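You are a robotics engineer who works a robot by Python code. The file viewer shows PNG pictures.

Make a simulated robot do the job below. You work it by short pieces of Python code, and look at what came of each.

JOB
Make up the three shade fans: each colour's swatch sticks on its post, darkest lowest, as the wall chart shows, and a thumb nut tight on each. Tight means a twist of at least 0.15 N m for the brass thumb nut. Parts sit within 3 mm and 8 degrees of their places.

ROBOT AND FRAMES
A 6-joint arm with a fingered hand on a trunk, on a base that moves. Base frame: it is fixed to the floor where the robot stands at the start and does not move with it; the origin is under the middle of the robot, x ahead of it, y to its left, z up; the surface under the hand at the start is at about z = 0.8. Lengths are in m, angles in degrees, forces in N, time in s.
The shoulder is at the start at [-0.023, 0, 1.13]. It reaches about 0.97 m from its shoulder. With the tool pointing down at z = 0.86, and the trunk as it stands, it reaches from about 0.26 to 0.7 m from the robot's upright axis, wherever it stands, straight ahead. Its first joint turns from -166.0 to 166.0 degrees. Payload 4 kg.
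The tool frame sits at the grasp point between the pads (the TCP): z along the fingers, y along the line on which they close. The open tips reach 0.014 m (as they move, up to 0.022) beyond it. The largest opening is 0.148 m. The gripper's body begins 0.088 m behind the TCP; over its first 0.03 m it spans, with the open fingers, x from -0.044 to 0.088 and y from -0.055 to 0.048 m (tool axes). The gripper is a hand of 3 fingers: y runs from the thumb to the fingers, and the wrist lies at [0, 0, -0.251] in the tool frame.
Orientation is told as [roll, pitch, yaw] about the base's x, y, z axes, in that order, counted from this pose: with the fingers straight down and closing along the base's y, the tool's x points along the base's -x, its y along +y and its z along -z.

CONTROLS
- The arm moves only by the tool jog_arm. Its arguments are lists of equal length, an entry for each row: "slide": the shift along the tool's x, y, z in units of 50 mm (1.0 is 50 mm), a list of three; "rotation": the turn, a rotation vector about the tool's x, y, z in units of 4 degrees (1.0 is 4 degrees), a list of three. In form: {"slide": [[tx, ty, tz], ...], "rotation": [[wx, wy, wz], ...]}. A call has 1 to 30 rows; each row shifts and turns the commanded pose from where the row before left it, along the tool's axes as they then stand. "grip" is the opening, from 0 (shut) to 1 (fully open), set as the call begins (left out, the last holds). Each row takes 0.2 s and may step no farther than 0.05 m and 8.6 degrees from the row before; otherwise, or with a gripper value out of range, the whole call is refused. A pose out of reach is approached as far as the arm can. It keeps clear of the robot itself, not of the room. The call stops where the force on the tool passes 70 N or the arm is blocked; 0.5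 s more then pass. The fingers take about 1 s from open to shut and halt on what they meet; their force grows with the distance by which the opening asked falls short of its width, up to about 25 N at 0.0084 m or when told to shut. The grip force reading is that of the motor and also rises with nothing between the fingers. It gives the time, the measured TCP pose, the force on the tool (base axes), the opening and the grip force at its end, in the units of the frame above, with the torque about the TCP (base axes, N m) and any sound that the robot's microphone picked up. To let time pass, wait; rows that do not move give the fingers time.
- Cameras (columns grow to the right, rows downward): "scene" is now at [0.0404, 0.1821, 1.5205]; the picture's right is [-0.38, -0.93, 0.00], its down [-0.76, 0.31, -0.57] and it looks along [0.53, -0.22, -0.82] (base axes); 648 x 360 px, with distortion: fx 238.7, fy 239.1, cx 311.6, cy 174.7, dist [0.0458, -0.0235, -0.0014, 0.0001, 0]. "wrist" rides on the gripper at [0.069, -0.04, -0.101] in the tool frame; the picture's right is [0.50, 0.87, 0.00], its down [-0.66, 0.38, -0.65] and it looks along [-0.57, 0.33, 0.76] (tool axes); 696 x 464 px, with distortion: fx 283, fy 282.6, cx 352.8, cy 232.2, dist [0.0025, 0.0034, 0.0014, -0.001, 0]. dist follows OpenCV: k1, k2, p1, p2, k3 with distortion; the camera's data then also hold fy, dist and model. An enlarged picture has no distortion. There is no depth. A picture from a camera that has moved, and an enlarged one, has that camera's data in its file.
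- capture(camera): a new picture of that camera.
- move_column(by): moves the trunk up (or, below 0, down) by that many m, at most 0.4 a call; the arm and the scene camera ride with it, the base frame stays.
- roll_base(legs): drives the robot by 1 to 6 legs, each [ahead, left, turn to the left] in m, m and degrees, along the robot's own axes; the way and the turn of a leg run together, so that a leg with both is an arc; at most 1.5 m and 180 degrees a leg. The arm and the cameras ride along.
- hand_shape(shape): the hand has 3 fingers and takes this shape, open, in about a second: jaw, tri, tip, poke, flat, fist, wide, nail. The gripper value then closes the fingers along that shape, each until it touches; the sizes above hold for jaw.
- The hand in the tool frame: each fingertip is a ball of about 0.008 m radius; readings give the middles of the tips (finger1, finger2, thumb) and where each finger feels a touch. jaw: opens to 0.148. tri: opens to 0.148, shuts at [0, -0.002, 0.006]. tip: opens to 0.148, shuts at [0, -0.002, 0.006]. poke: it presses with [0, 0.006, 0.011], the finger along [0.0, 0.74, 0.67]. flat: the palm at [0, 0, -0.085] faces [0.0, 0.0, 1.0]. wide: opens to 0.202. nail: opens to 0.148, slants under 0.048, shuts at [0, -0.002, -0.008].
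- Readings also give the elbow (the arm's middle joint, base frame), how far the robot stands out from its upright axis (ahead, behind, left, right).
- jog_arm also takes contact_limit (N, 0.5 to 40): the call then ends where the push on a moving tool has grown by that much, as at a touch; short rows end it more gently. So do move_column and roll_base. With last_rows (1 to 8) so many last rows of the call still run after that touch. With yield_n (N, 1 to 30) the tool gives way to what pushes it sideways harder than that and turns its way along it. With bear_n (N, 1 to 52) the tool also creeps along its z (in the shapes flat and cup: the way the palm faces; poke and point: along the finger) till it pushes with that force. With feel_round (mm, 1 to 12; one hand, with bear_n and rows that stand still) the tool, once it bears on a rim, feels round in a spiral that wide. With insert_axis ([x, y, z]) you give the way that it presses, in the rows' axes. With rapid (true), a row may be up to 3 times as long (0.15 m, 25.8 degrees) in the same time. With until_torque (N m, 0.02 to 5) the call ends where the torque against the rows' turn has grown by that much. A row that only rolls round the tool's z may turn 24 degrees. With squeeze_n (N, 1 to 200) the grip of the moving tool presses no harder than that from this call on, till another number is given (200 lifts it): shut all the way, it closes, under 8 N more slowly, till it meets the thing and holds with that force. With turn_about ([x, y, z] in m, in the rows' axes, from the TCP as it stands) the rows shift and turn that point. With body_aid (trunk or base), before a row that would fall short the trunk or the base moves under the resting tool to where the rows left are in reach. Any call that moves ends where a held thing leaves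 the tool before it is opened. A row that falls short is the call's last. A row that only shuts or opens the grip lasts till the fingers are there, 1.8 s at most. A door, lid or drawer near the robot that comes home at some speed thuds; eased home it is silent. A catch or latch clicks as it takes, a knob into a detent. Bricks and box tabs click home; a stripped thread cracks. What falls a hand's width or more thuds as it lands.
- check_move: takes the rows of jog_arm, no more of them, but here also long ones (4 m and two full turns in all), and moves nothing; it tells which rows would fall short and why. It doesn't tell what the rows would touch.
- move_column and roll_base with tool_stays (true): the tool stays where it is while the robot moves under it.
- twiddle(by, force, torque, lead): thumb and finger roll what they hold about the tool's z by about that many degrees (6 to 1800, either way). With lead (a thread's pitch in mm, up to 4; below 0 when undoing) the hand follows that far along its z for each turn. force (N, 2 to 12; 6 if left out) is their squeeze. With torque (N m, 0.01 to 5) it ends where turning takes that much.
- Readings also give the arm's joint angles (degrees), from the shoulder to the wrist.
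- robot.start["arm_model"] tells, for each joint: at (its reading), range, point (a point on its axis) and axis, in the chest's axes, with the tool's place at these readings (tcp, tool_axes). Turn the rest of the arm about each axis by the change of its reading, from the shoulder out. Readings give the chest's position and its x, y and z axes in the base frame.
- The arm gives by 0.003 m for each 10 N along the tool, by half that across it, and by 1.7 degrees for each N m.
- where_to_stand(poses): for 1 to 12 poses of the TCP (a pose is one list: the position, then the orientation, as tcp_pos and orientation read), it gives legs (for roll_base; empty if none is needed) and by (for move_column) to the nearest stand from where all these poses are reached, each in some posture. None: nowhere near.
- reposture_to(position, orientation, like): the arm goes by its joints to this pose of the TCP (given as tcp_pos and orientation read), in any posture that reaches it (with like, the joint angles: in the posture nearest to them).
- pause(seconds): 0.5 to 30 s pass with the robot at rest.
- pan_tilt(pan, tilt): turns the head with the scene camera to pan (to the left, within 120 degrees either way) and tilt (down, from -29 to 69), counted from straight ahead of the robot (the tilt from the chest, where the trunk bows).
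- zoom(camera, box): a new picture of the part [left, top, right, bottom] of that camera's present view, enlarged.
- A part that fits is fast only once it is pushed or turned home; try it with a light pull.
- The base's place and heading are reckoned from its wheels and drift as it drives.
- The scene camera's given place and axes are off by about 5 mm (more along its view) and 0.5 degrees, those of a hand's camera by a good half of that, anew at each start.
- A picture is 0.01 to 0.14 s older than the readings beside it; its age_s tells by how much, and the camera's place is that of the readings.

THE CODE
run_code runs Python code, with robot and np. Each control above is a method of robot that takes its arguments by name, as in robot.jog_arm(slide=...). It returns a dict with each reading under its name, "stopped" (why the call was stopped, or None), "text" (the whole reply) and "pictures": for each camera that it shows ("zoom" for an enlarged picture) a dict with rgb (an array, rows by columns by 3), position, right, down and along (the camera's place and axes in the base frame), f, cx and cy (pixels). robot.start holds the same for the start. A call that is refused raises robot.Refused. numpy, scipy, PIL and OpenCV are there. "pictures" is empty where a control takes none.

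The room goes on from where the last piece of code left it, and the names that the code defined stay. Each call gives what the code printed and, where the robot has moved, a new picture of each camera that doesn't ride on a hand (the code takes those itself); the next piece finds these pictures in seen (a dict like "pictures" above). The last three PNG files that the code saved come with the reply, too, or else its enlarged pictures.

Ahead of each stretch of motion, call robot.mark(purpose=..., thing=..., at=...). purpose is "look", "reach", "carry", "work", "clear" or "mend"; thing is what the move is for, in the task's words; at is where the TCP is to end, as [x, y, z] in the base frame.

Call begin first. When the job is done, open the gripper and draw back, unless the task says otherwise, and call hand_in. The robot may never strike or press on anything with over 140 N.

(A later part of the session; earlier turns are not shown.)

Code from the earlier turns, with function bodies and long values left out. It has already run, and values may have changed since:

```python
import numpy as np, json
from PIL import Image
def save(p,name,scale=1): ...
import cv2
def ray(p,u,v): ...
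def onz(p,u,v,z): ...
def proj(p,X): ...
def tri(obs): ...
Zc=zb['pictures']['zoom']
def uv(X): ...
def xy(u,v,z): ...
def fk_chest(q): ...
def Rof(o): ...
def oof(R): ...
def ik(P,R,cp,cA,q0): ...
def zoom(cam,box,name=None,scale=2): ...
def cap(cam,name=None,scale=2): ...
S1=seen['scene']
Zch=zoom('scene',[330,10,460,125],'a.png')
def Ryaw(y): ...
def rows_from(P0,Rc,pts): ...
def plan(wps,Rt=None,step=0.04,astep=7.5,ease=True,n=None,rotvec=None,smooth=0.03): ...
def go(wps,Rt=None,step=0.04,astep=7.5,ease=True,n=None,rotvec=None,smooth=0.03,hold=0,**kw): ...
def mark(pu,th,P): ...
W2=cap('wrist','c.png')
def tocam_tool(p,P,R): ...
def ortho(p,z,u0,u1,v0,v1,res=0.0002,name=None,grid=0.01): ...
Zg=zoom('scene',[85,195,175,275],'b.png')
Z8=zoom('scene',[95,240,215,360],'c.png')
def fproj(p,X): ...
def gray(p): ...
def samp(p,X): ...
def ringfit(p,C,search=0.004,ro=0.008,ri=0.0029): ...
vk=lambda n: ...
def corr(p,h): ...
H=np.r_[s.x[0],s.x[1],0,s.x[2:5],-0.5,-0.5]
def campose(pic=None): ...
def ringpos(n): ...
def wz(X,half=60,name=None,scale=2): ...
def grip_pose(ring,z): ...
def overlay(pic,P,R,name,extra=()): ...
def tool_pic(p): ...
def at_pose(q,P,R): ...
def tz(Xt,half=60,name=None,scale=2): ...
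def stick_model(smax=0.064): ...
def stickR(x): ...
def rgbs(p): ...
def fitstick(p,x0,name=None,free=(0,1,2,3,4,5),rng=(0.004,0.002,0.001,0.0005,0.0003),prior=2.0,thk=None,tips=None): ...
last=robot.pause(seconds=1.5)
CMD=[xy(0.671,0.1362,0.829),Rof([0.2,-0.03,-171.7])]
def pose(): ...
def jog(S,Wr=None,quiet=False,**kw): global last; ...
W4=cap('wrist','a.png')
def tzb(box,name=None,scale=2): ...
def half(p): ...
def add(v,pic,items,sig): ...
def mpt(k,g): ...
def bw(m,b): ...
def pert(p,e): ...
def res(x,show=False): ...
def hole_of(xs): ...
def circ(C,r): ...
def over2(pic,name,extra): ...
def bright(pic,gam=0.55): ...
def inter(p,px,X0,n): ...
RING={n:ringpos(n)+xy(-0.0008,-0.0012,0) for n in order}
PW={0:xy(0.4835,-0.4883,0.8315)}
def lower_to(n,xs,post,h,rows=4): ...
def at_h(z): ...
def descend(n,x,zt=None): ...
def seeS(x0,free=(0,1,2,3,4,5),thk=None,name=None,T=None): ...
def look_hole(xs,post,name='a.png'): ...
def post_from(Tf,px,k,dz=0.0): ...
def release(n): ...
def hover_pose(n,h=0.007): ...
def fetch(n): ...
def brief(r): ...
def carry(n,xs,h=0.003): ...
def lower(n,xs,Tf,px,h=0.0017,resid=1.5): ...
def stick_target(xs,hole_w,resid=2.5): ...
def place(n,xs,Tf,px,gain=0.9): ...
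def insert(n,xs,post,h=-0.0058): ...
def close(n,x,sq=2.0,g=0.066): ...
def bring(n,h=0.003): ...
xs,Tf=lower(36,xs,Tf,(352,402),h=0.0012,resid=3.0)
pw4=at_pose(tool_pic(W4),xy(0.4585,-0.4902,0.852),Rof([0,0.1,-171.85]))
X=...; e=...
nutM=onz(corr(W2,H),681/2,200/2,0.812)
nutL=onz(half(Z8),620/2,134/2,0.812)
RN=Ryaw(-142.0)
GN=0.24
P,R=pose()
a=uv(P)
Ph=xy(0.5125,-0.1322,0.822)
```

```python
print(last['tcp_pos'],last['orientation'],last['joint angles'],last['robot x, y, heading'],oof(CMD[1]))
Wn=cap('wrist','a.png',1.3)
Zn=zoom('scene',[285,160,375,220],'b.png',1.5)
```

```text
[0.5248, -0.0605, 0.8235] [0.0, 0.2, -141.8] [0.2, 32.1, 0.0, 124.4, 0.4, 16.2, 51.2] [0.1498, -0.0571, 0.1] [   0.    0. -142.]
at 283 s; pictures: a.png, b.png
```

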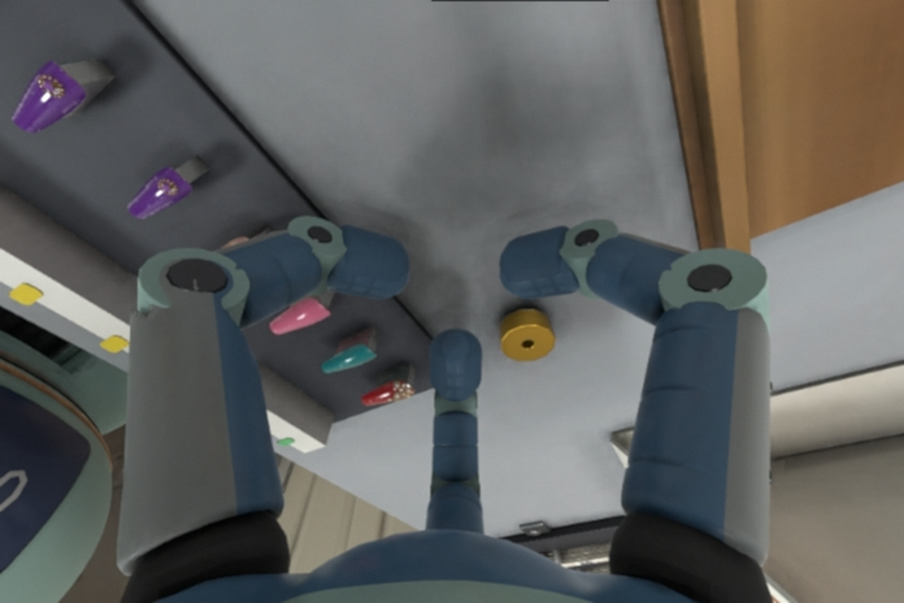

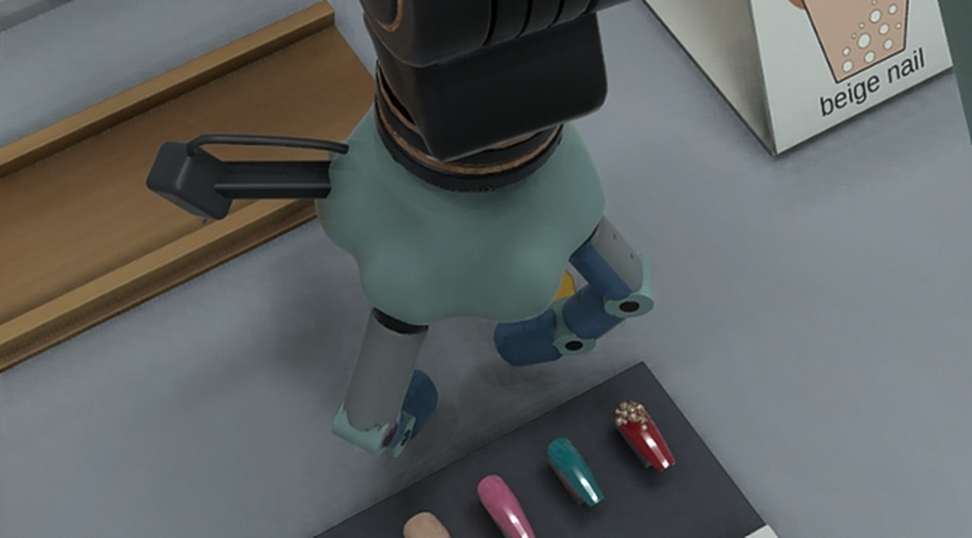

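```python
import inspect
P,R=pose()
print('cmd',uv(P),oof(R))
X=onz(at_pose(tool_pic(Wn),P,R),527/1.3,343/1.3,0.812)
print('nut',X,uv(X),'tool',R.T@(X-P))
S=cap('scene','s_now.png',2)
W=cap('wrist','w_now.png',1.6)
```

```text
cmd [ 0.5125 -0.1322  0.822 ] [   0.    0. -142.]
nut [ 0.5408 -0.1112  0.812 ] [ 0.5204 -0.1844  0.812 ] tool [-0.0193  0.0492  0.01  ]
at 283 s; pictures: s_now.png, w_now.png
```

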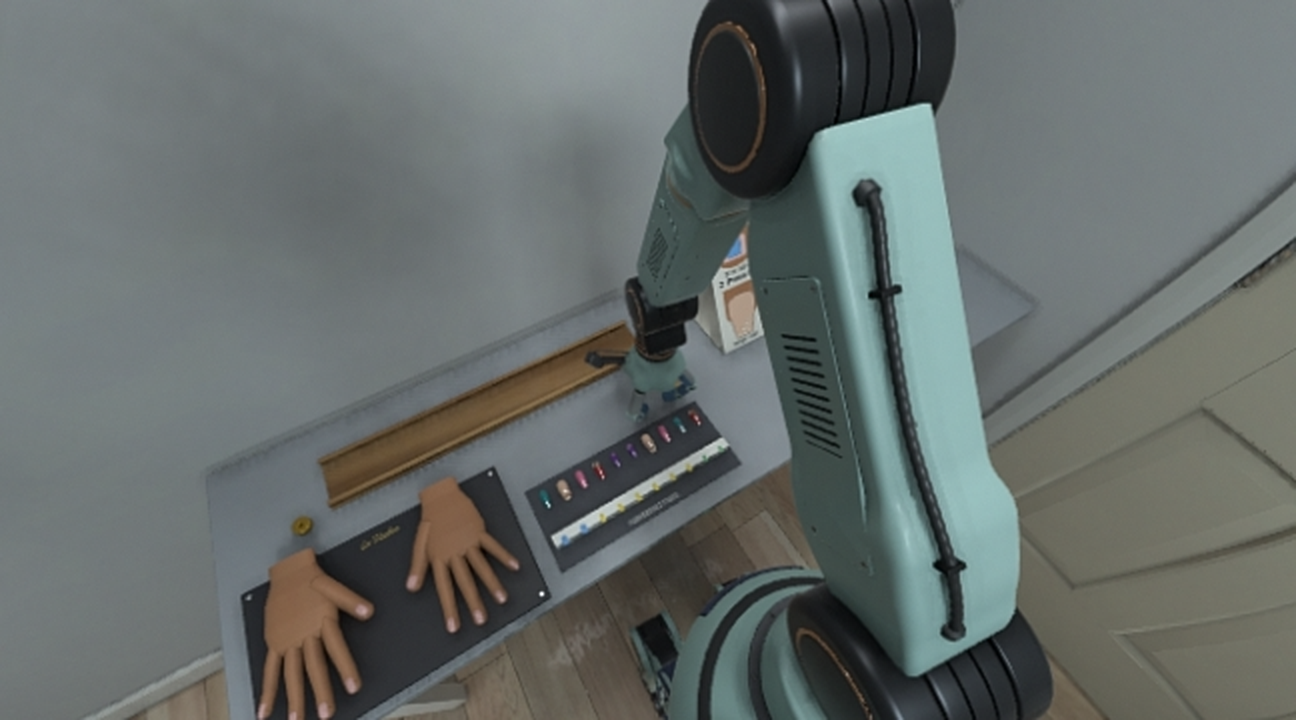

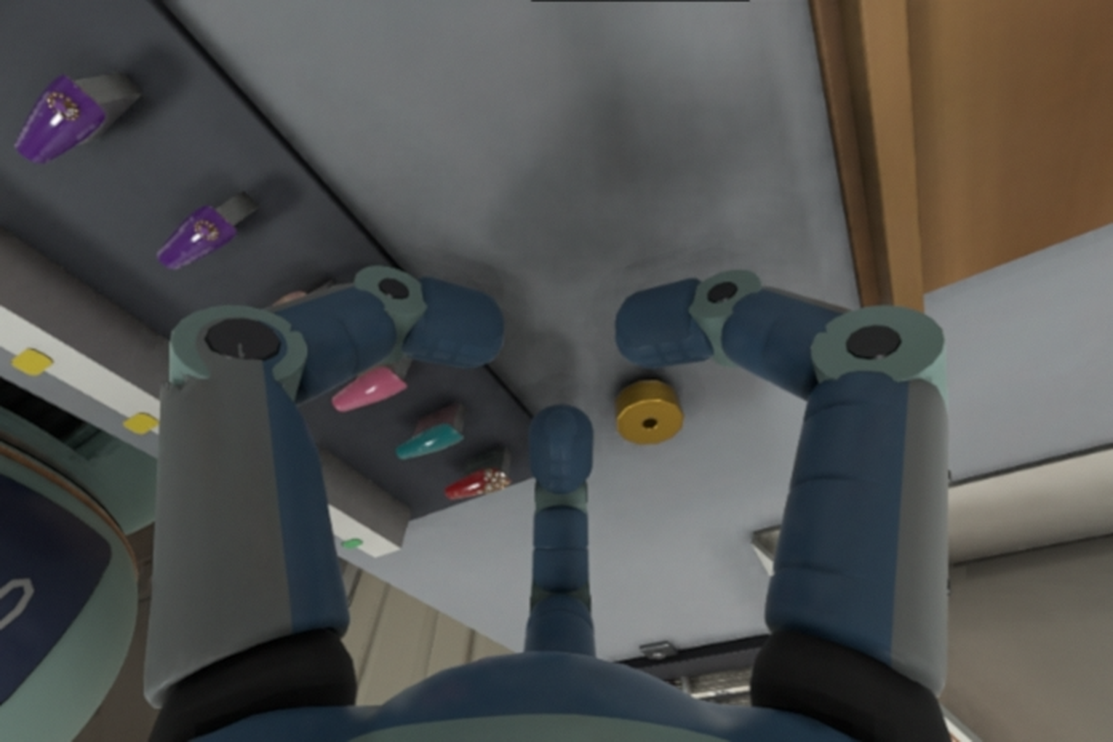

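```python
P,R=pose()
Z=tz(R.T@(X-P),half=58,name=None)
Zb=at_pose(Z,P,R)
save(Z,'nutz.png',1.5)
pics=[k for k,v in globals().items() if isinstance(v,dict) and 'rgb' in v and 'position' in v]
print([(k,globals()[k]['rgb'].shape[:2],np.round(globals()[k]['position'],3).tolist()) for k in pics if globals()[k]['position'][2]>1.3])
```

```text
[('p', (360, 648), [0.04, 0.182, 1.52]), ('Zp', (359, 648), [0.04, 0.182, 1.52]), ('Zc', (359, 648), [0.04, 0.182, 1.52]), ('Zh', (359, 648), [0.04, 0.182, 1.52]), ('Zt', (359, 648), [0.04, 0.182, 1.52]), ('S1', (360, 648), [0.188, 0.123, 1.521]), ('Zch', (359, 648), [0.188, 0.123, 1.521]), ('Zp1', (359, 648), [0.188, 0.123, 1.521]), ('Zr1a', (359, 648), [0.188, 0.123, 1.521]), ('Zr1b', (359, 648), [0.188, 0.123, 1.521]), ('Zf', (359, 648), [0.187, 0.123, 1.52]), ('Zs', (359, 648), [0.187, 0.123, 1.52]), ('Zg', (359, 648), [0.187, 0.123, 1.52]), ('Z3', (359, 648), [0.187, 0.123, 1.52]), ('Z4', (359, 648), [0.187, 0.123, 1.52]), ('Z6', (359, 648), [0.187, 0.123, 1.52]), ('Z8', (359, 648), [0.187, 0.123, 1.52]), ('A3', (359, 648), [0.187, 0.123, 1.52]), ('S', (360, 648), [0.187, 0.123, 1.52]), ('Zd', (359, 648), [0.187, 0.124, 1.52]), ('Zd2', (359, 648), [0.187, 0.124, 1.52]), ('A3_', (359, 648), [0.187, 0.123, 1.52]), ('Zn', (359, 648), [0.187, 0.123, 1.52])]
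at 283 s; pictures: nutz.png
```

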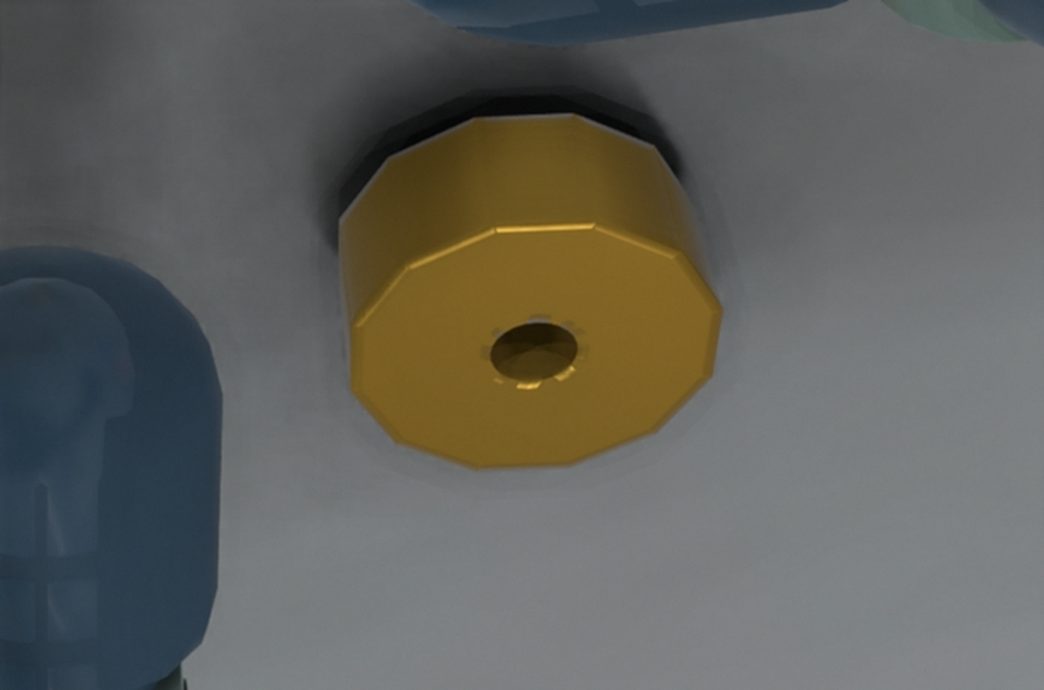

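```python
Znut=Z; Z=np.array([0,0,1.])
top=np.array([(495,227),(595,223),(679,252),(723,309),(714,377),(657,434),(572,465),(476,469),(394,443),(351,390),(354,324),(408,264)])/1.5
bot=np.array([(474,118),(574,114),(655,146),(388,158),(340,219)])/1.5
from scipy.optimize import least_squares
def fitc(pts,z):
    Q=np.array([uv(onz(Zb,a,b,z))[:2] for a,b in pts])
    f=lambda p: np.linalg.norm(Q-p[:2],axis=1)-p[2]
    s=least_squares(f,[Q[:,0].mean(),Q[:,1].mean(),0.012]); return s.x,np.abs(s.fun).max(),Q
for zt in (0.810,0.812,0.814,0.816):
    c,e,Q=fitc(top,zt); print(zt,c,e)
    # bottom z such that corner 0 and 1 lie under the top's corners
    for zb in (zt-0.008,zt-0.010,zt-0.012):
        print('   ',round(zb,3),[np.round((uv(onz(Zb,*bot[i],zb))[:2]-Q[j])*1000,1).tolist() for i,j in ((0,0),(1,1),(2,2),(3,11),(4,10))])
save(Zn,'old_zn.png',1.5)
for nm in ('Zn',):
    p_=globals()[nm]
    print(fproj(p_,xy(0.513,-0.132,0.812))*1.5,fproj(p_,xy(0.5204,-0.1844,0.812))*1.5)
im=S1['rgb'].copy()
q1=fproj(S1,xy(0.513,-0.132,0.812)); q2=fproj(S1,xy(0.5204,-0.1844,0.812)); print(q1,q2)
crop=cv2.resize(np.ascontiguousarray(im[150:260,260:400]),None,fx=6,fy=6,interpolation=cv2.INTER_CUBIC)
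for q,c in ((q1,(255,0,0)),(q2,(0,255,0))): cv2.circle(crop,(int((q[0]-260+.5)*6),int((q[1]-150+.5)*6)),30,c,1)
Image.fromarray(crop).save('old_s1.png')
```

```text
0.81 [ 0.52   -0.1873  0.0127] 0.00020730150401058328
    0.802 [[0.6, 2.3], [0.7, 2.2], [0.6, 2.0], [0.4, 2.1], [0.6, 1.9]]
    0.8 [[0.1, 0.5], [0.3, 0.3], [0.2, 0.0], [-0.2, 0.3], [-0.1, 0.1]]
    0.798 [[-0.5, -1.3], [-0.1, -1.5], [-0.1, -1.9], [-0.9, -1.5], [-0.8, -1.8]]
0.812 [ 0.5206 -0.1851  0.0125] 0.00020369625996572056
    0.804 [[0.5, 2.1], [0.7, 2.0], [0.6, 1.8], [0.3, 1.9], [0.6, 1.8]]
    0.802 [[0.0, 0.3], [0.3, 0.2], [0.2, -0.1], [-0.3, 0.1], [-0.2, -0.1]]
    0.8 [[-0.5, -1.5], [-0.2, -1.7], [-0.2, -2.1], [-0.9, -1.7], [-0.9, -2.0]]
0.814 [ 0.5212 -0.1829  0.0123] 0.00020009101591380966
    0.806 [[0.5, 1.9], [0.6, 1.8], [0.5, 1.6], [0.3, 1.8], [0.5, 1.6]]
    0.804 [[-0.0, 0.1], [0.2, -0.0], [0.2, -0.3], [-0.3, -0.0], [-0.2, -0.3]]
    0.802 [[-0.6, -1.7], [-0.2, -1.9], [-0.2, -2.2], [-1.0, -1.8], [-0.9, -2.1]]
0.816 [ 0.5218 -0.1807  0.012 ] 0.00019648577186743947
    0.808 [[0.4, 1.8], [0.6, 1.7], [0.5, 1.5], [0.2, 1.6], [0.4, 1.4]]
    0.806 [[-0.1, -0.0], [0.2, -0.2], [0.1, -0.5], [-0.4, -0.2], [-0.3, -0.4]]
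    0.804 [[-0.6, -1.8], [-0.2, -2.0], [-0.2, -2.4], [-1.0, -2.0], [-1.0, -2.3]]
[434.2634 370.9891] [541.1161 295.241 ]
[324.1949 201.24  ] [336.0695 192.811 ]
at 283 s; pictures: old_zn.png, old_s1.png
```

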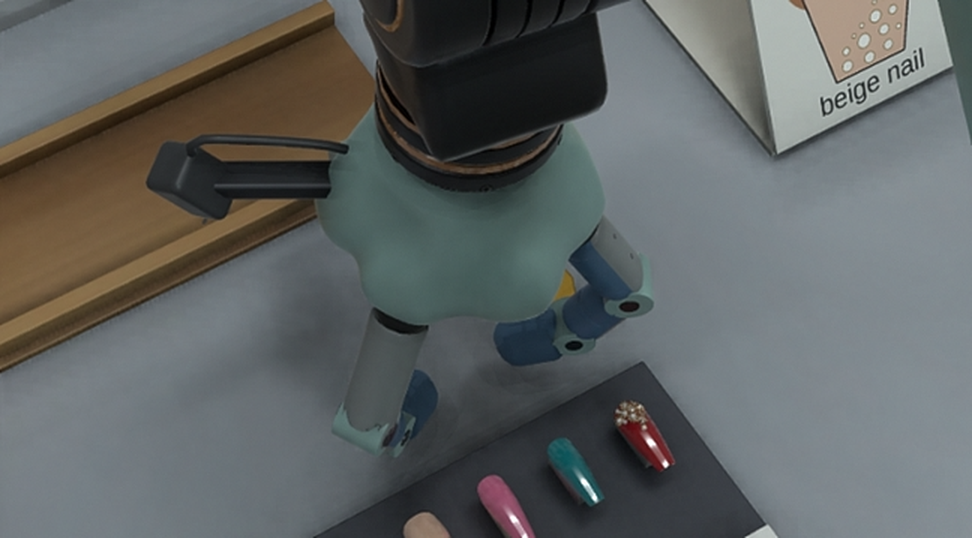

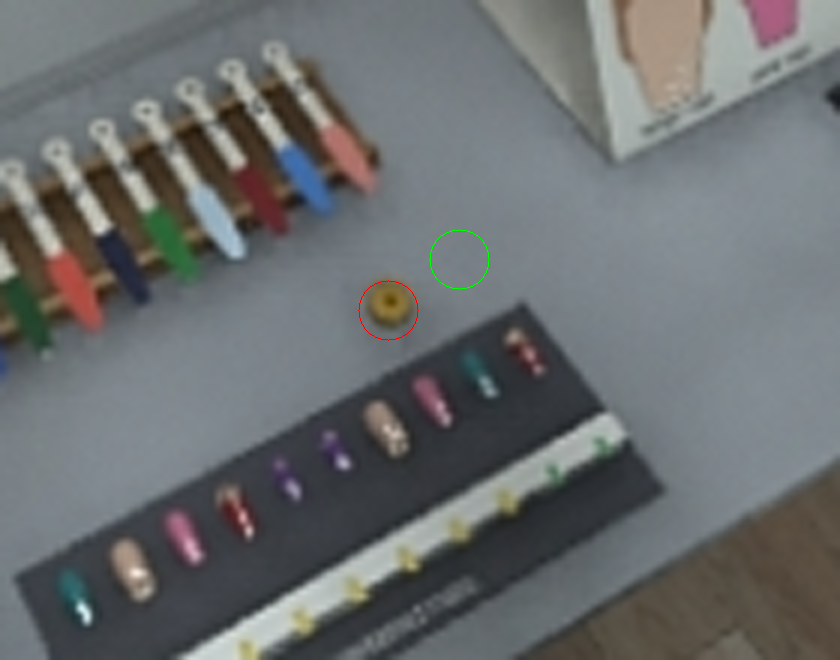

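```python
N1=xy(0.5207,-0.1843,0.807)
mark('reach','thumb nut',N1)
r=go([xy(0.5207,-0.1843,0.826),N1],RN,step=0.02,smooth=0.008,hold=1)
Zt_=tz([0,0,0.0],half=80,name='n1.png',scale=1.5)
W=cap('wrist','w.png',1.3)
```

```text
t 283.9 cmd [ 0.5207 -0.1843  0.807 ] err [-1.2215 -0.15    0.2   ] Fz -0.3 gap 0.0338 gf 0.0 touch []
at 284 s; pictures: scene, n1.png, w.png
```

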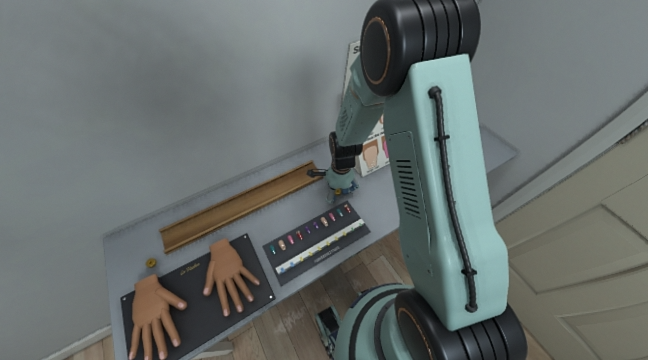

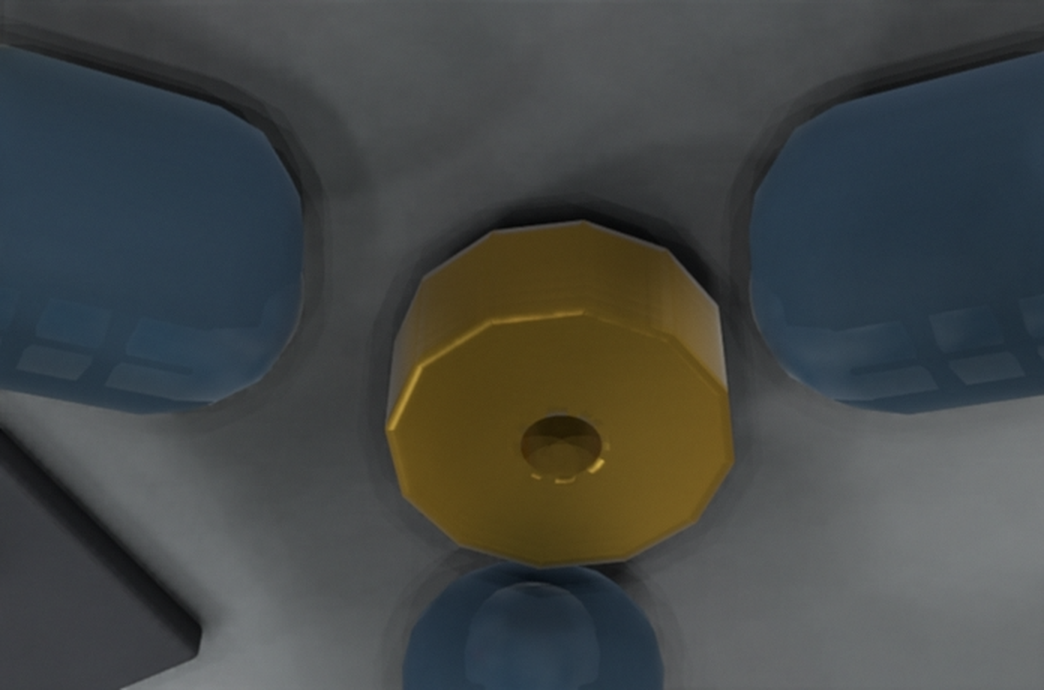

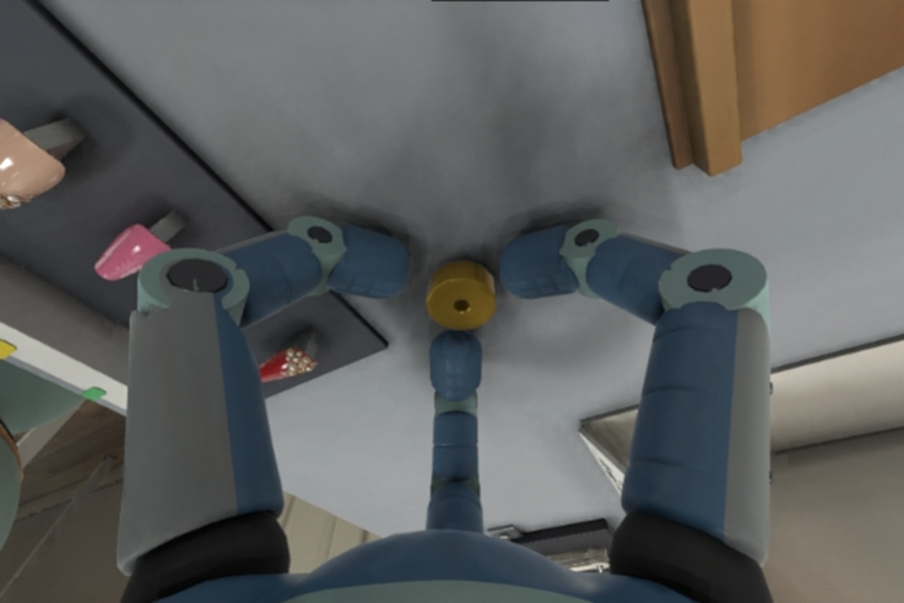

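```python
top2=np.array([(487,318),(586,309),(668,335),(724,389),(735,461),(699,521),(630,559),(540,567),(459,546),(403,494),(387,429),(416,362)])/1.5
def fit_t(pic,pts,z):
    Q=np.array([onz(pic,a,b,z)[:2] for a,b in pts])
    f=lambda p: np.linalg.norm(Q-p[:2],axis=1)-p[2]
    s=least_squares(f,[Q[:,0].mean(),Q[:,1].mean(),0.012]); return s.x,np.abs(s.fun).max()
for zt in (-0.008,-0.006,-0.005,-0.004,-0.002):
    c,e=fit_t(Zt_,top2,zt); P,R=pose(); print(zt,c*1000,e*1000,uv(P+R@np.array([c[0],c[1],zt])))
print(uv(np.array(last['tcp_pos'])))
```

```text
-0.008 [-0.8469  3.65   12.27  ] 0.15379678394358137 [ 0.5218 -0.1879  0.815 ]
-0.006 [-2.3813  4.5645 12.5283] 0.15703461123376186 [ 0.5209 -0.1894  0.813 ]
-0.005 [-3.1486  5.0217 12.6575] 0.1586535248800664 [ 0.5205 -0.1902  0.812 ]
-0.004 [-3.9158  5.4789 12.7866] 0.160272438519864 [ 0.5201 -0.191   0.811 ]
-0.002 [-5.4502  6.3934 13.045 ] 0.1635102658215995 [ 0.5192 -0.1926  0.809 ]
[ 0.5195 -0.1845  0.8072]
at 284 s; pictures: none, as the robot has not moved
```

```python
P,R=pose(); Zb2=at_pose(Zt_,P,R)
for pic,pts in ((Zb,top),(Zb2,top2)):
    Q=np.array([uv(onz(pic,a,b,0.812))[:2] for a,b in pts]); c=Q.mean(0)
    print(c,np.round(np.degrees(np.arctan2(*(Q-c).T[::-1]))%30,1))
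Pold=xy(0.5125,-0.1322,0.822)
Wa=at_pose(tool_pic(Wn),Pold,R); Wb=at_pose(tool_pic(W),P,R)
a=ortho(Wa,0.802,0.44,0.62,-0.32,-0.12,res=0.00025,name='oa.png'); b=ortho(Wb,0.802,0.44,0.62,-0.32,-0.12,res=0.00025,name='ob.png')
print(last['text'])
```

```text
[ 0.5206 -0.185 ] [19.  19.2 19.5 19.4 18.7 18.8 19.5 18.4 18.  18.4 18.2 18.2]
[ 0.5206 -0.1901] [24.1 22.8 24.6 25.2 23.4 24.  24.8 23.2 23.5 23.  23.4 23. ]
time: 283.9
tcp_pos: [0.5399, -0.1113, 0.8072]
orientation: [-0.1, 0.2, -141.8]
force: [-0.2, 0.0, -0.3]
ft_torque: [-0.01, 0.01, 0.0]
finger_gap: 0.0338
gripper_force: 0.0
shape: nail
fingertips: [[0.0228, 0.013, -0.0077], [-0.0224, 0.0134, -0.0075], [-0.0001, -0.0263, -0.0081]]
joint angles: [7.1, 35.7, 0.0, 120.2, 3.6, 16.9, 41.3]
elbow: [0.4057, -0.088, 1.3765]
joints allow a turn about the tool's z of: [130.0, -210.0]
trunk travel left (down, up): [-0.279, 0.038]
robot x, y, heading: [0.1498, -0.0571, 0.1]
stands out: [0.469, 0.275, 0.353, 0.26]
chest position: [0.0943, -0.0597, 1.133]
chest axes: [[0.9918, 0.0017, -0.128], [-0.0018, 1.0, -0.0001], [0.128, 0.0003, 0.9918]]
head pan, tilt: [-22.2, 55.3]
at 284 s; pictures: oa.png, ob.png
```

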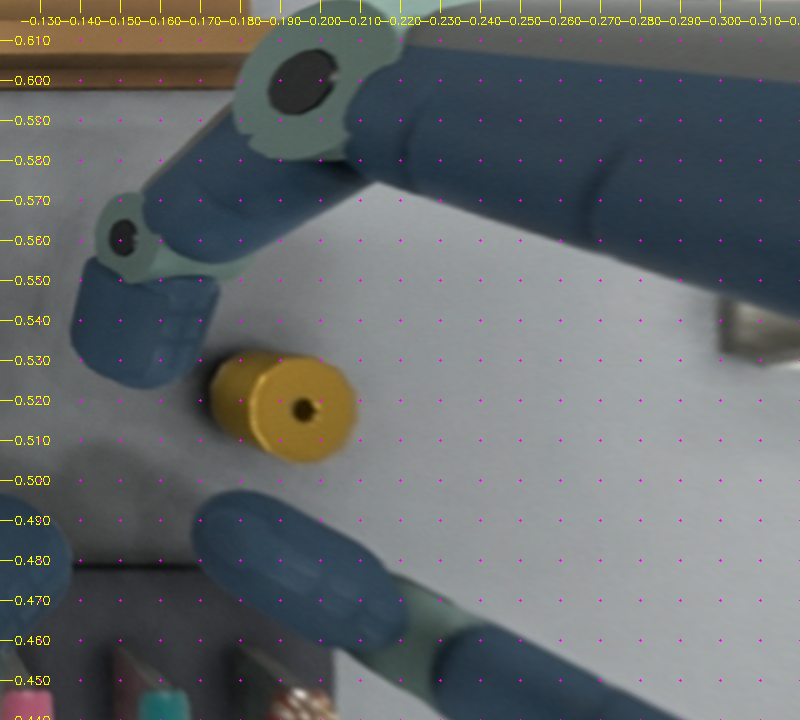

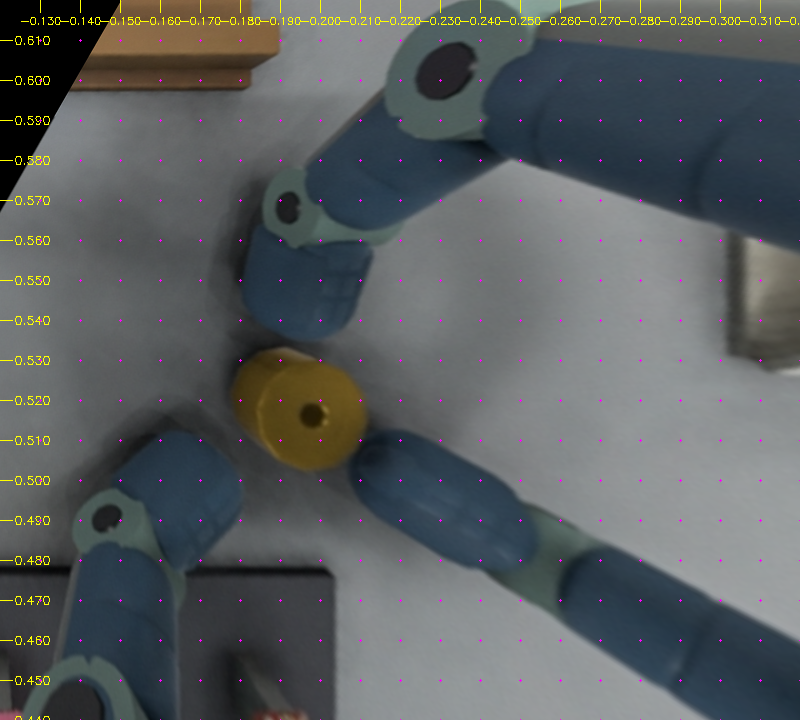

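```python
S=cap('scene')
q=fproj(S,xy(0.590,0.404,0.812)); print(q)
ZL=zoom('scene',[q[0]-27,q[1]-15,q[0]+27,q[1]+15],'left_nut.png',1.7)
print(ZL['f'],ZL['rgb'].shape)
q=fproj(S,xy(0.52,-0.188,0.812)); print(q)
ZM=zoom('scene',[q[0]-36,q[1]-20,q[0]+36,q[1]+20],'mid_nut.png',1.7)
save(bright(tz([-0.003,0.005,0.0],half=45)),'n1b.png',1.5)
```

```text
[148.5018 264.7281]
2889.9 (359, 648, 3)
[337.0107 192.4844]
at 284 s; pictures: left_nut.png, mid_nut.png, n1b.png
```

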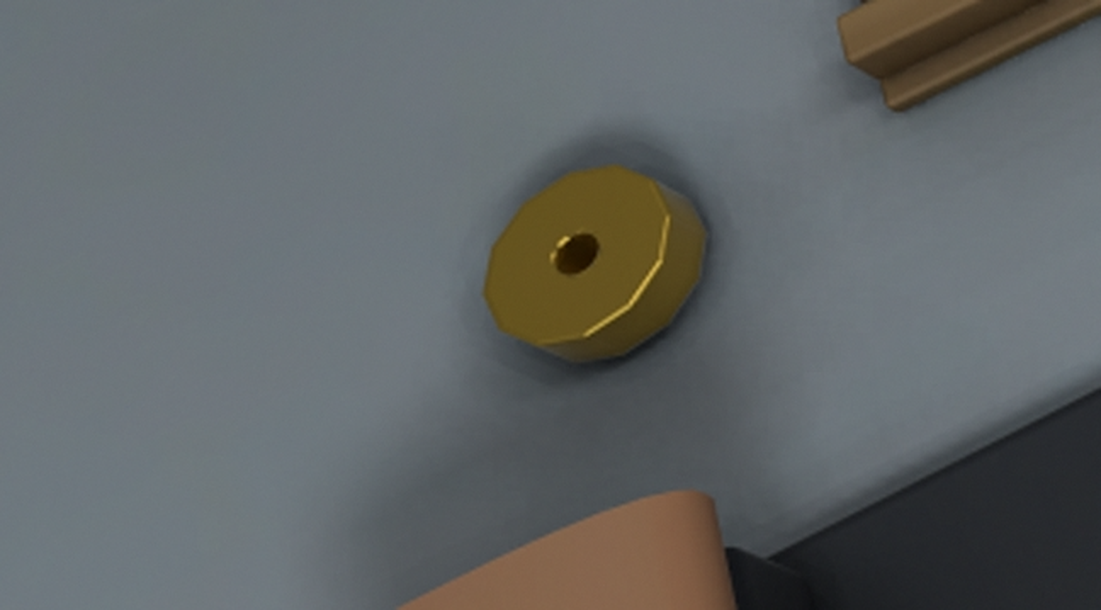

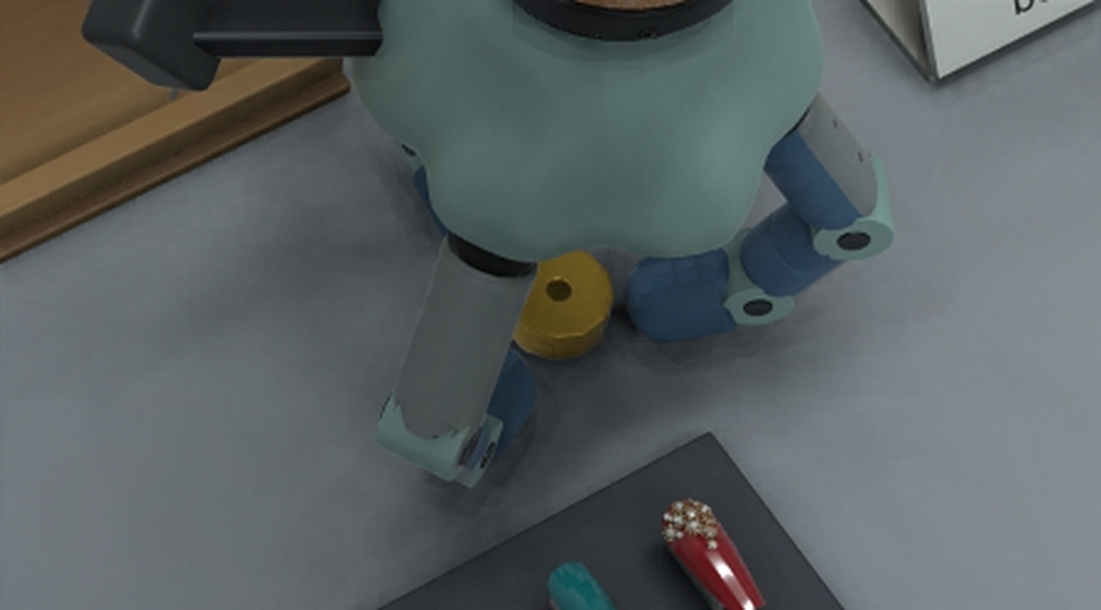

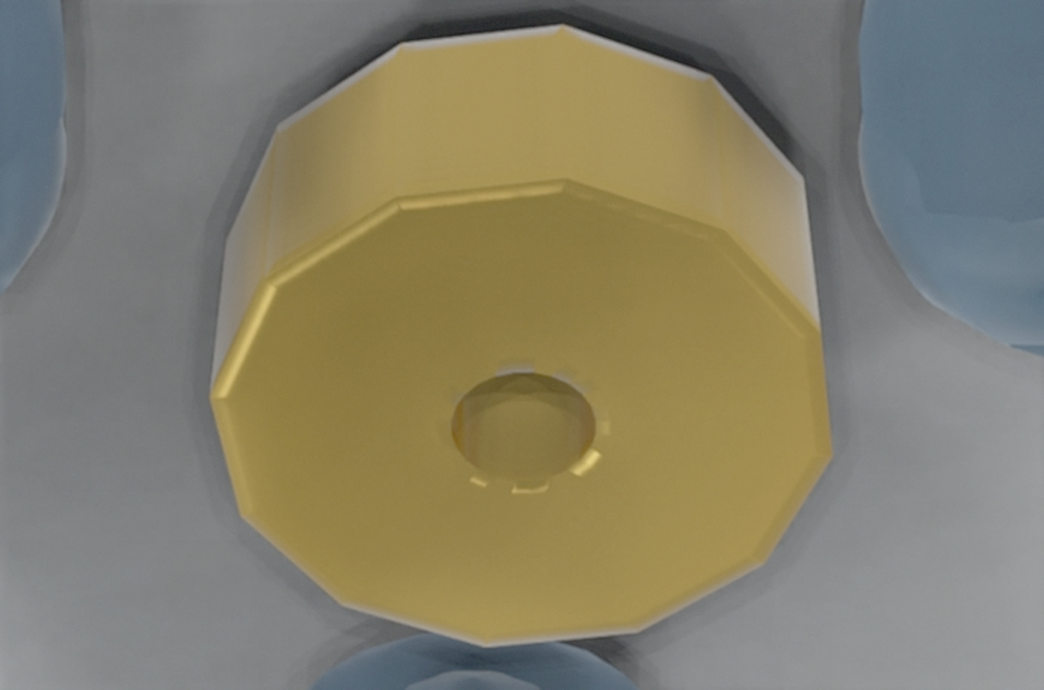

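```python
ptsL=np.array([(617,165),(656,180),(671,215),(663,262),(632,307),(586,338),(539,346),(500,331),(484,293),(493,246),(525,202),(571,172)])/1.7
Zh_=half(ZL)
for z in (0.810,0.815,0.820):
    Q=np.array([uv(onz(Zh_,a,b,z))[:2] for a,b in ptsL]); s=least_squares(lambda p: np.linalg.norm(Q-p[:2],axis=1)-p[2],[*Q.mean(0),0.012]); print(z,s.x,np.abs(s.fun).max())
P,R=pose()
o1,d1=ray(half(ZM),560/1.7,290/1.7)
for zt in (-0.016,-0.012,-0.008,-0.005):
    c,e=fit_t(Zt_,top2,zt); Xw=P+R@np.array([c[0],c[1],zt])
    print(round(Xw[2],4),'r',round(c[2]*1000,2),'wrist',uv(Xw)[:2],'scene',uv(onz(half(ZM),560/1.7,290/1.7,Xw[2]))[:2])
# tray corner as a common reference
print('tray corner scene',uv(onz(half(ZM),710/1.7,433/1.7,0.805)),'wrist',uv(onz(at_pose(tool_pic(W),P,R),388/1.3,346/1.3,0.805)))
print('card corner scene',uv(onz(half(ZM),937/1.7,81/1.7,0.802)),'wrist',uv(onz(at_pose(tool_pic(W),P,R),579/1.3,428/1.3,0.802)))
print('rack corner scene',uv(onz(half(ZM),349/1.7,92/1.7,0.802)),'wrist',uv(onz(at_pose(tool_pic(W),P,R),675/1.3,167/1.3,0.802)))
```

```text
0.81 [0.5947 0.399  0.0125] 0.00011864195538439058
0.815 [0.592  0.3968 0.0124] 0.00011780703650659044
0.82 [0.5892 0.3947 0.0123] 0.00011697211762906265
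0.823 r 11.24 wrist [ 0.5253 -0.1816] scene [ 0.5189 -0.1885]
0.819 r 11.75 wrist [ 0.5235 -0.1848] scene [ 0.5207 -0.1901]
0.815 r 12.27 wrist [ 0.5218 -0.1879] scene [ 0.5225 -0.1917]
0.812 r 12.66 wrist [ 0.5205 -0.1902] scene [ 0.5239 -0.193 ]
tray corner scene [ 0.4797 -0.2042  0.805 ] wrist [ 0.4791 -0.2005  0.805 ]
card corner scene [ 0.5318 -0.3064  0.802 ] wrist [ 0.5282 -0.3101  0.802 ]
rack corner scene [ 0.5988 -0.1839  0.802 ] wrist [ 0.5979 -0.1814  0.802 ]
at 284 s; pictures: none, as the robot has not moved
```

```python
P,R=pose()
c,e=fit_t(Zt_,top2,-0.0068)
T=P+R@np.array([c[0],c[1],0]); 
mark('reach','thumb nut',[T[0],T[1],0.802])
way=[(np.array([T[0],T[1],0.806]),R),(np.array([T[0],T[1],0.804]),R),(np.array([T[0],T[1],0.8025]),R),(np.array([T[0],T[1],0.801]),R),(np.array([T[0],T[1],0.7995]),R)]
S_,W_=rows_from(P,R,way)
r=jog(S_,W_,contact_limit=2.0)
print(r['text'])
Zt_=tz([0,0,-0.005],half=80,name='n1.png',scale=1.5)
```

```text
t 285.8 cmd [ 0.5213 -0.1888  0.801 ] err [-1.7672  0.2254  0.    ] Fz 0.0 gap 0.0341 gf 0.0 touch [] STOP stopped in row 5: the force on the tool changed by as much as was asked; the commanded pose now lies on the row's line, as far along as the tool got
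time: 285.8
tcp_pos: [0.5405, -0.1154, 0.801]
orientation: [-0.1, 0.2, -141.7]
force: [0.4, 0.2, 0.0]
ft_torque: [0.03, 0.01, -0.03]
finger_gap: 0.0341
gripper_force: 0.0
shape: nail
fingertips: [[0.0228, 0.013, -0.0077], [-0.0224, 0.0134, -0.0075], [-0.0001, -0.0263, -0.0081]]
joint angles: [7.7, 36.8, 0.0, 119.7, 3.9, 16.2, 40.5]
elbow: [0.4073, -0.0901, 1.3726]
joints allow a turn about the tool's z of: [130.0, -210.0]
trunk travel left (down, up): [-0.279, 0.038]
robot x, y, heading: [0.1498, -0.0571, 0.1]
stands out: [0.471, 0.275, 0.353, 0.26]
chest position: [0.0943, -0.0598, 1.133]
chest axes: [[0.9918, 0.0017, -0.128], [-0.0018, 1.0, 0.0], [0.128, 0.0002, 0.9918]]
head pan, tilt: [-22.2, 55.3]
stopped in row 5: the force on the tool changed by as much as was asked; the commanded pose now lies on the row's line, as far along as the tool got
at 286 s; pictures: scene, n1.png
```

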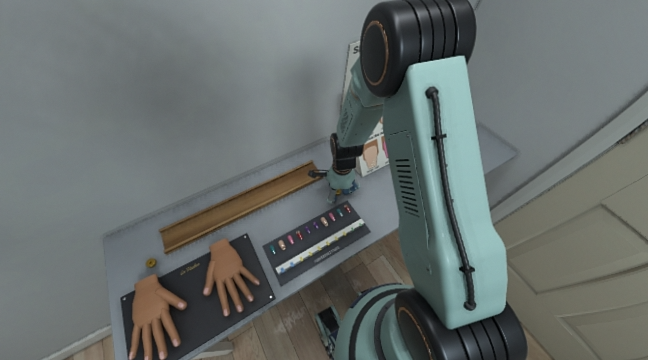

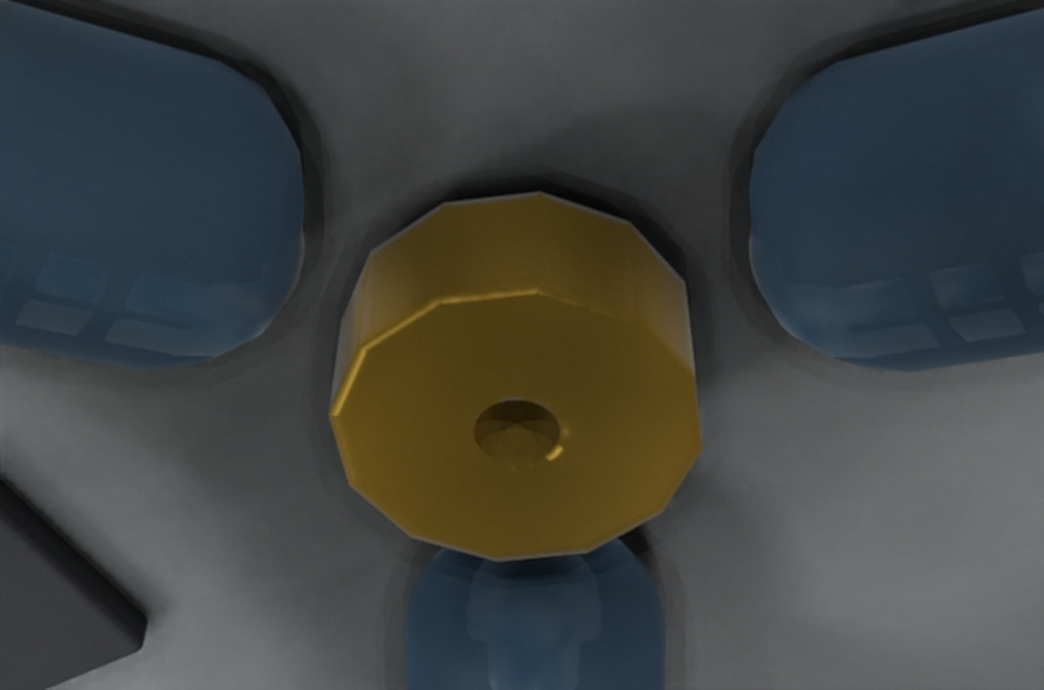

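```python
P,R=pose()
mark('reach','thumb nut',P+np.array([0,0,0.0012]))
r=jog([[0,0,-0.024]]+[[0,0,0]]*5,grip=0.0,squeeze_n=5)
print(r['text'])
Zt_=tz([0,0,-0.005],half=80,name='n1.png',scale=1.5)
```

```text
t 287.2 cmd [ 0.5213 -0.1888  0.8022] err [-1.0189  0.5254 -1.1   ] Fz 0.01 gap 0.0219 gf 3.5 touch [True, True, True] 
time: 287.2
tcp_pos: [0.5412, -0.115, 0.8011]
orientation: [-0.1, 0.2, -141.7]
force: [-0.2, 0.3, -0.8]
mean force: [0.0, 0.22, 0.01]
ft_torque: [0.03, 0.03, 0.0]
finger_gap: 0.0219
gripper_force: 3.5
shape: nail
fingertips: [[0.0163, 0.009, -0.0093], [-0.0152, 0.0088, -0.0079], [-0.0011, -0.0187, -0.0093]]
touch: [[0.0107, 0.0047, -0.0092], [-0.01, 0.0072, -0.0081], [0.0021, -0.012, -0.0085]]
joint angles: [7.7, 36.7, 0.0, 119.7, 3.9, 16.3, 40.5]
elbow: [0.4073, -0.0901, 1.3726]
joints allow a turn about the tool's z of: [130.0, -210.0]
trunk travel left (down, up): [-0.279, 0.038]
robot x, y, heading: [0.1498, -0.0571, 0.1]
stands out: [0.466, 0.275, 0.353, 0.26]
chest position: [0.0943, -0.0598, 1.133]
chest axes: [[0.9918, 0.0017, -0.128], [-0.0018, 1.0, 0.0], [0.128, 0.0002, 0.9918]]
head pan, tilt: [-22.2, 55.3]
at 287 s; pictures: scene, n1.png
```

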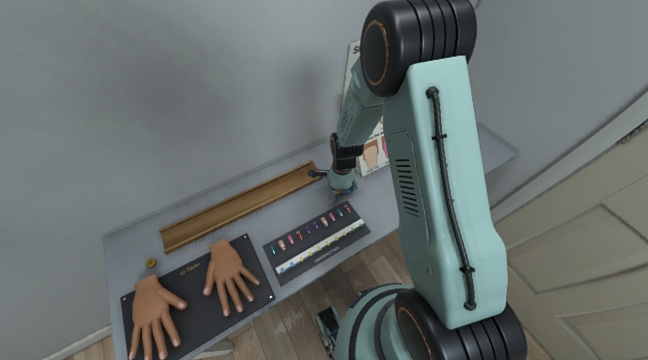

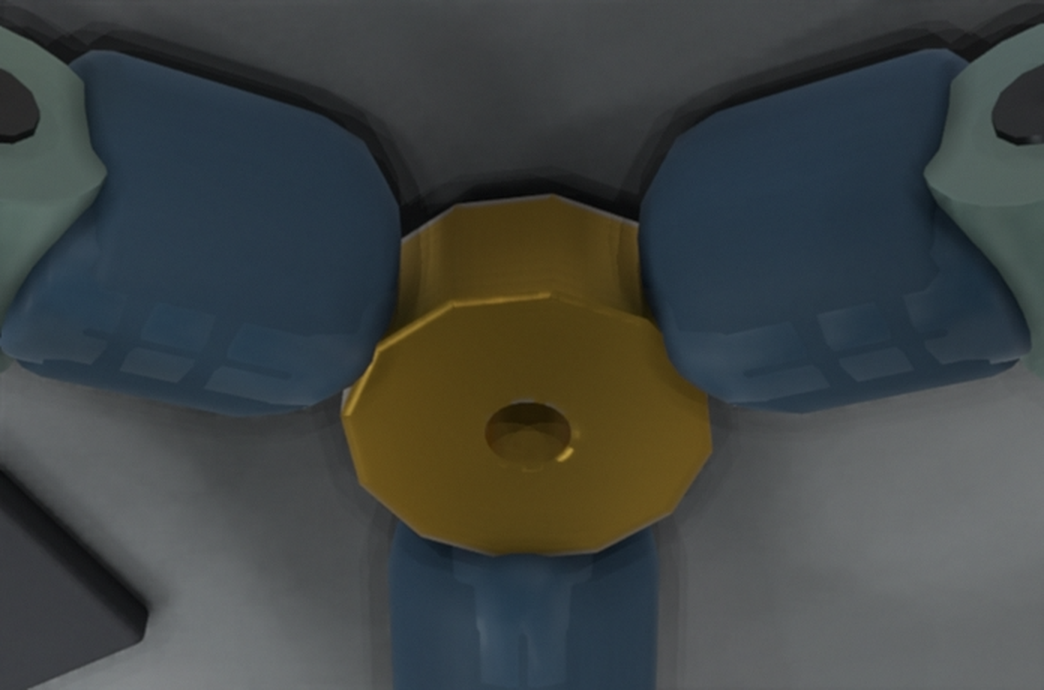

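```python
def go_lift(first,wps,Rt=None,step=0.035,smooth=0.03,hold=1,**kw):
    """short straight lift rows, then a flowing path, in one call"""
    P0,R0=pose(); way=[]; h=0
    for d in first: h+=d; way.append((P0+np.array([0,0,h]),R0))
    S1_,W1_=rows_from(P0,R0,way)
    CMD[0]=way[-1][0]
    S2_,W2_=plan(wps,Rt,step,7.5,True,None,None,smooth)
    CMD[0]=P0
    return jog(S1_+S2_+[[0,0,0]]*hold,W1_+W2_+[[0,0,0]]*hold,**kw)
print(PW, [uv(p) for p in PW] if not isinstance(PW,dict) else {k:uv(v) for k,v in PW.items()})
T=xy(0.4827,-0.4889,0.853)
mark('carry','thumb nut',T)
r=go_lift([0.005,0.008],[xy(0.5213,-0.1888,0.862),xy(0.468,-0.29,0.875),xy(0.472,-0.47,0.875),T],RN,squeeze_n=8)
print(r['text'])
Zt_=tz([0,0,0.005],half=90,name='n1.png',scale=1.5)
W=cap('wrist','w.png',1.3)
```

```text
{0: array([ 0.5453, -0.4179,  0.831 ]), 1: array([ 0.555 , -0.4918,  0.8316]), 2: array([ 0.5664, -0.5666,  0.8322])} {0: array([ 0.4827, -0.4889,  0.831 ]), 1: array([ 0.4821, -0.5634,  0.8316]), 2: array([ 0.4832, -0.6391,  0.8322])}
t 290.7 cmd [ 0.4827 -0.4889  0.853 ] err [-0.9654  1.1593 -2.1   ] Fz -0.3 gap 0.0215 gf 6.1 touch [True, True, True] 
time: 290.7
tcp_pos: [0.5442, -0.4169, 0.8509]
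orientation: [-0.1, 0.1, -141.7]
force: [-0.4, -0.1, -0.3]
ft_torque: [0.03, -0.04, 0.03]
finger_gap: 0.0215
gripper_force: 6.1
shape: nail
fingertips: [[0.016, 0.0077, -0.0096], [-0.0158, 0.0086, -0.0095], [-0.0002, -0.0181, -0.0087]]
touch: [[0.01, 0.0054, -0.0089], [-0.0112, 0.0072, -0.0089], [0.0024, -0.0112, -0.0091]]
joint angles: [40.6, 43.3, 0.0, 92.4, 7.8, 39.1, 5.4]
elbow: [0.3712, -0.2442, 1.3448]
joints allow a turn about the tool's z of: [160.0, -170.0]
trunk travel left (down, up): [-0.279, 0.038]
robot x, y, heading: [0.1498, -0.0571, 0.1]
stands out: [0.468, 0.275, 0.353, 0.428]
chest position: [0.0943, -0.0597, 1.133]
chest axes: [[0.9918, 0.0017, -0.128], [-0.0017, 1.0, 0.0], [0.128, 0.0003, 0.9918]]
head pan, tilt: [-22.2, 55.3]
at 291 s; pictures: scene, n1.png, w.png
```

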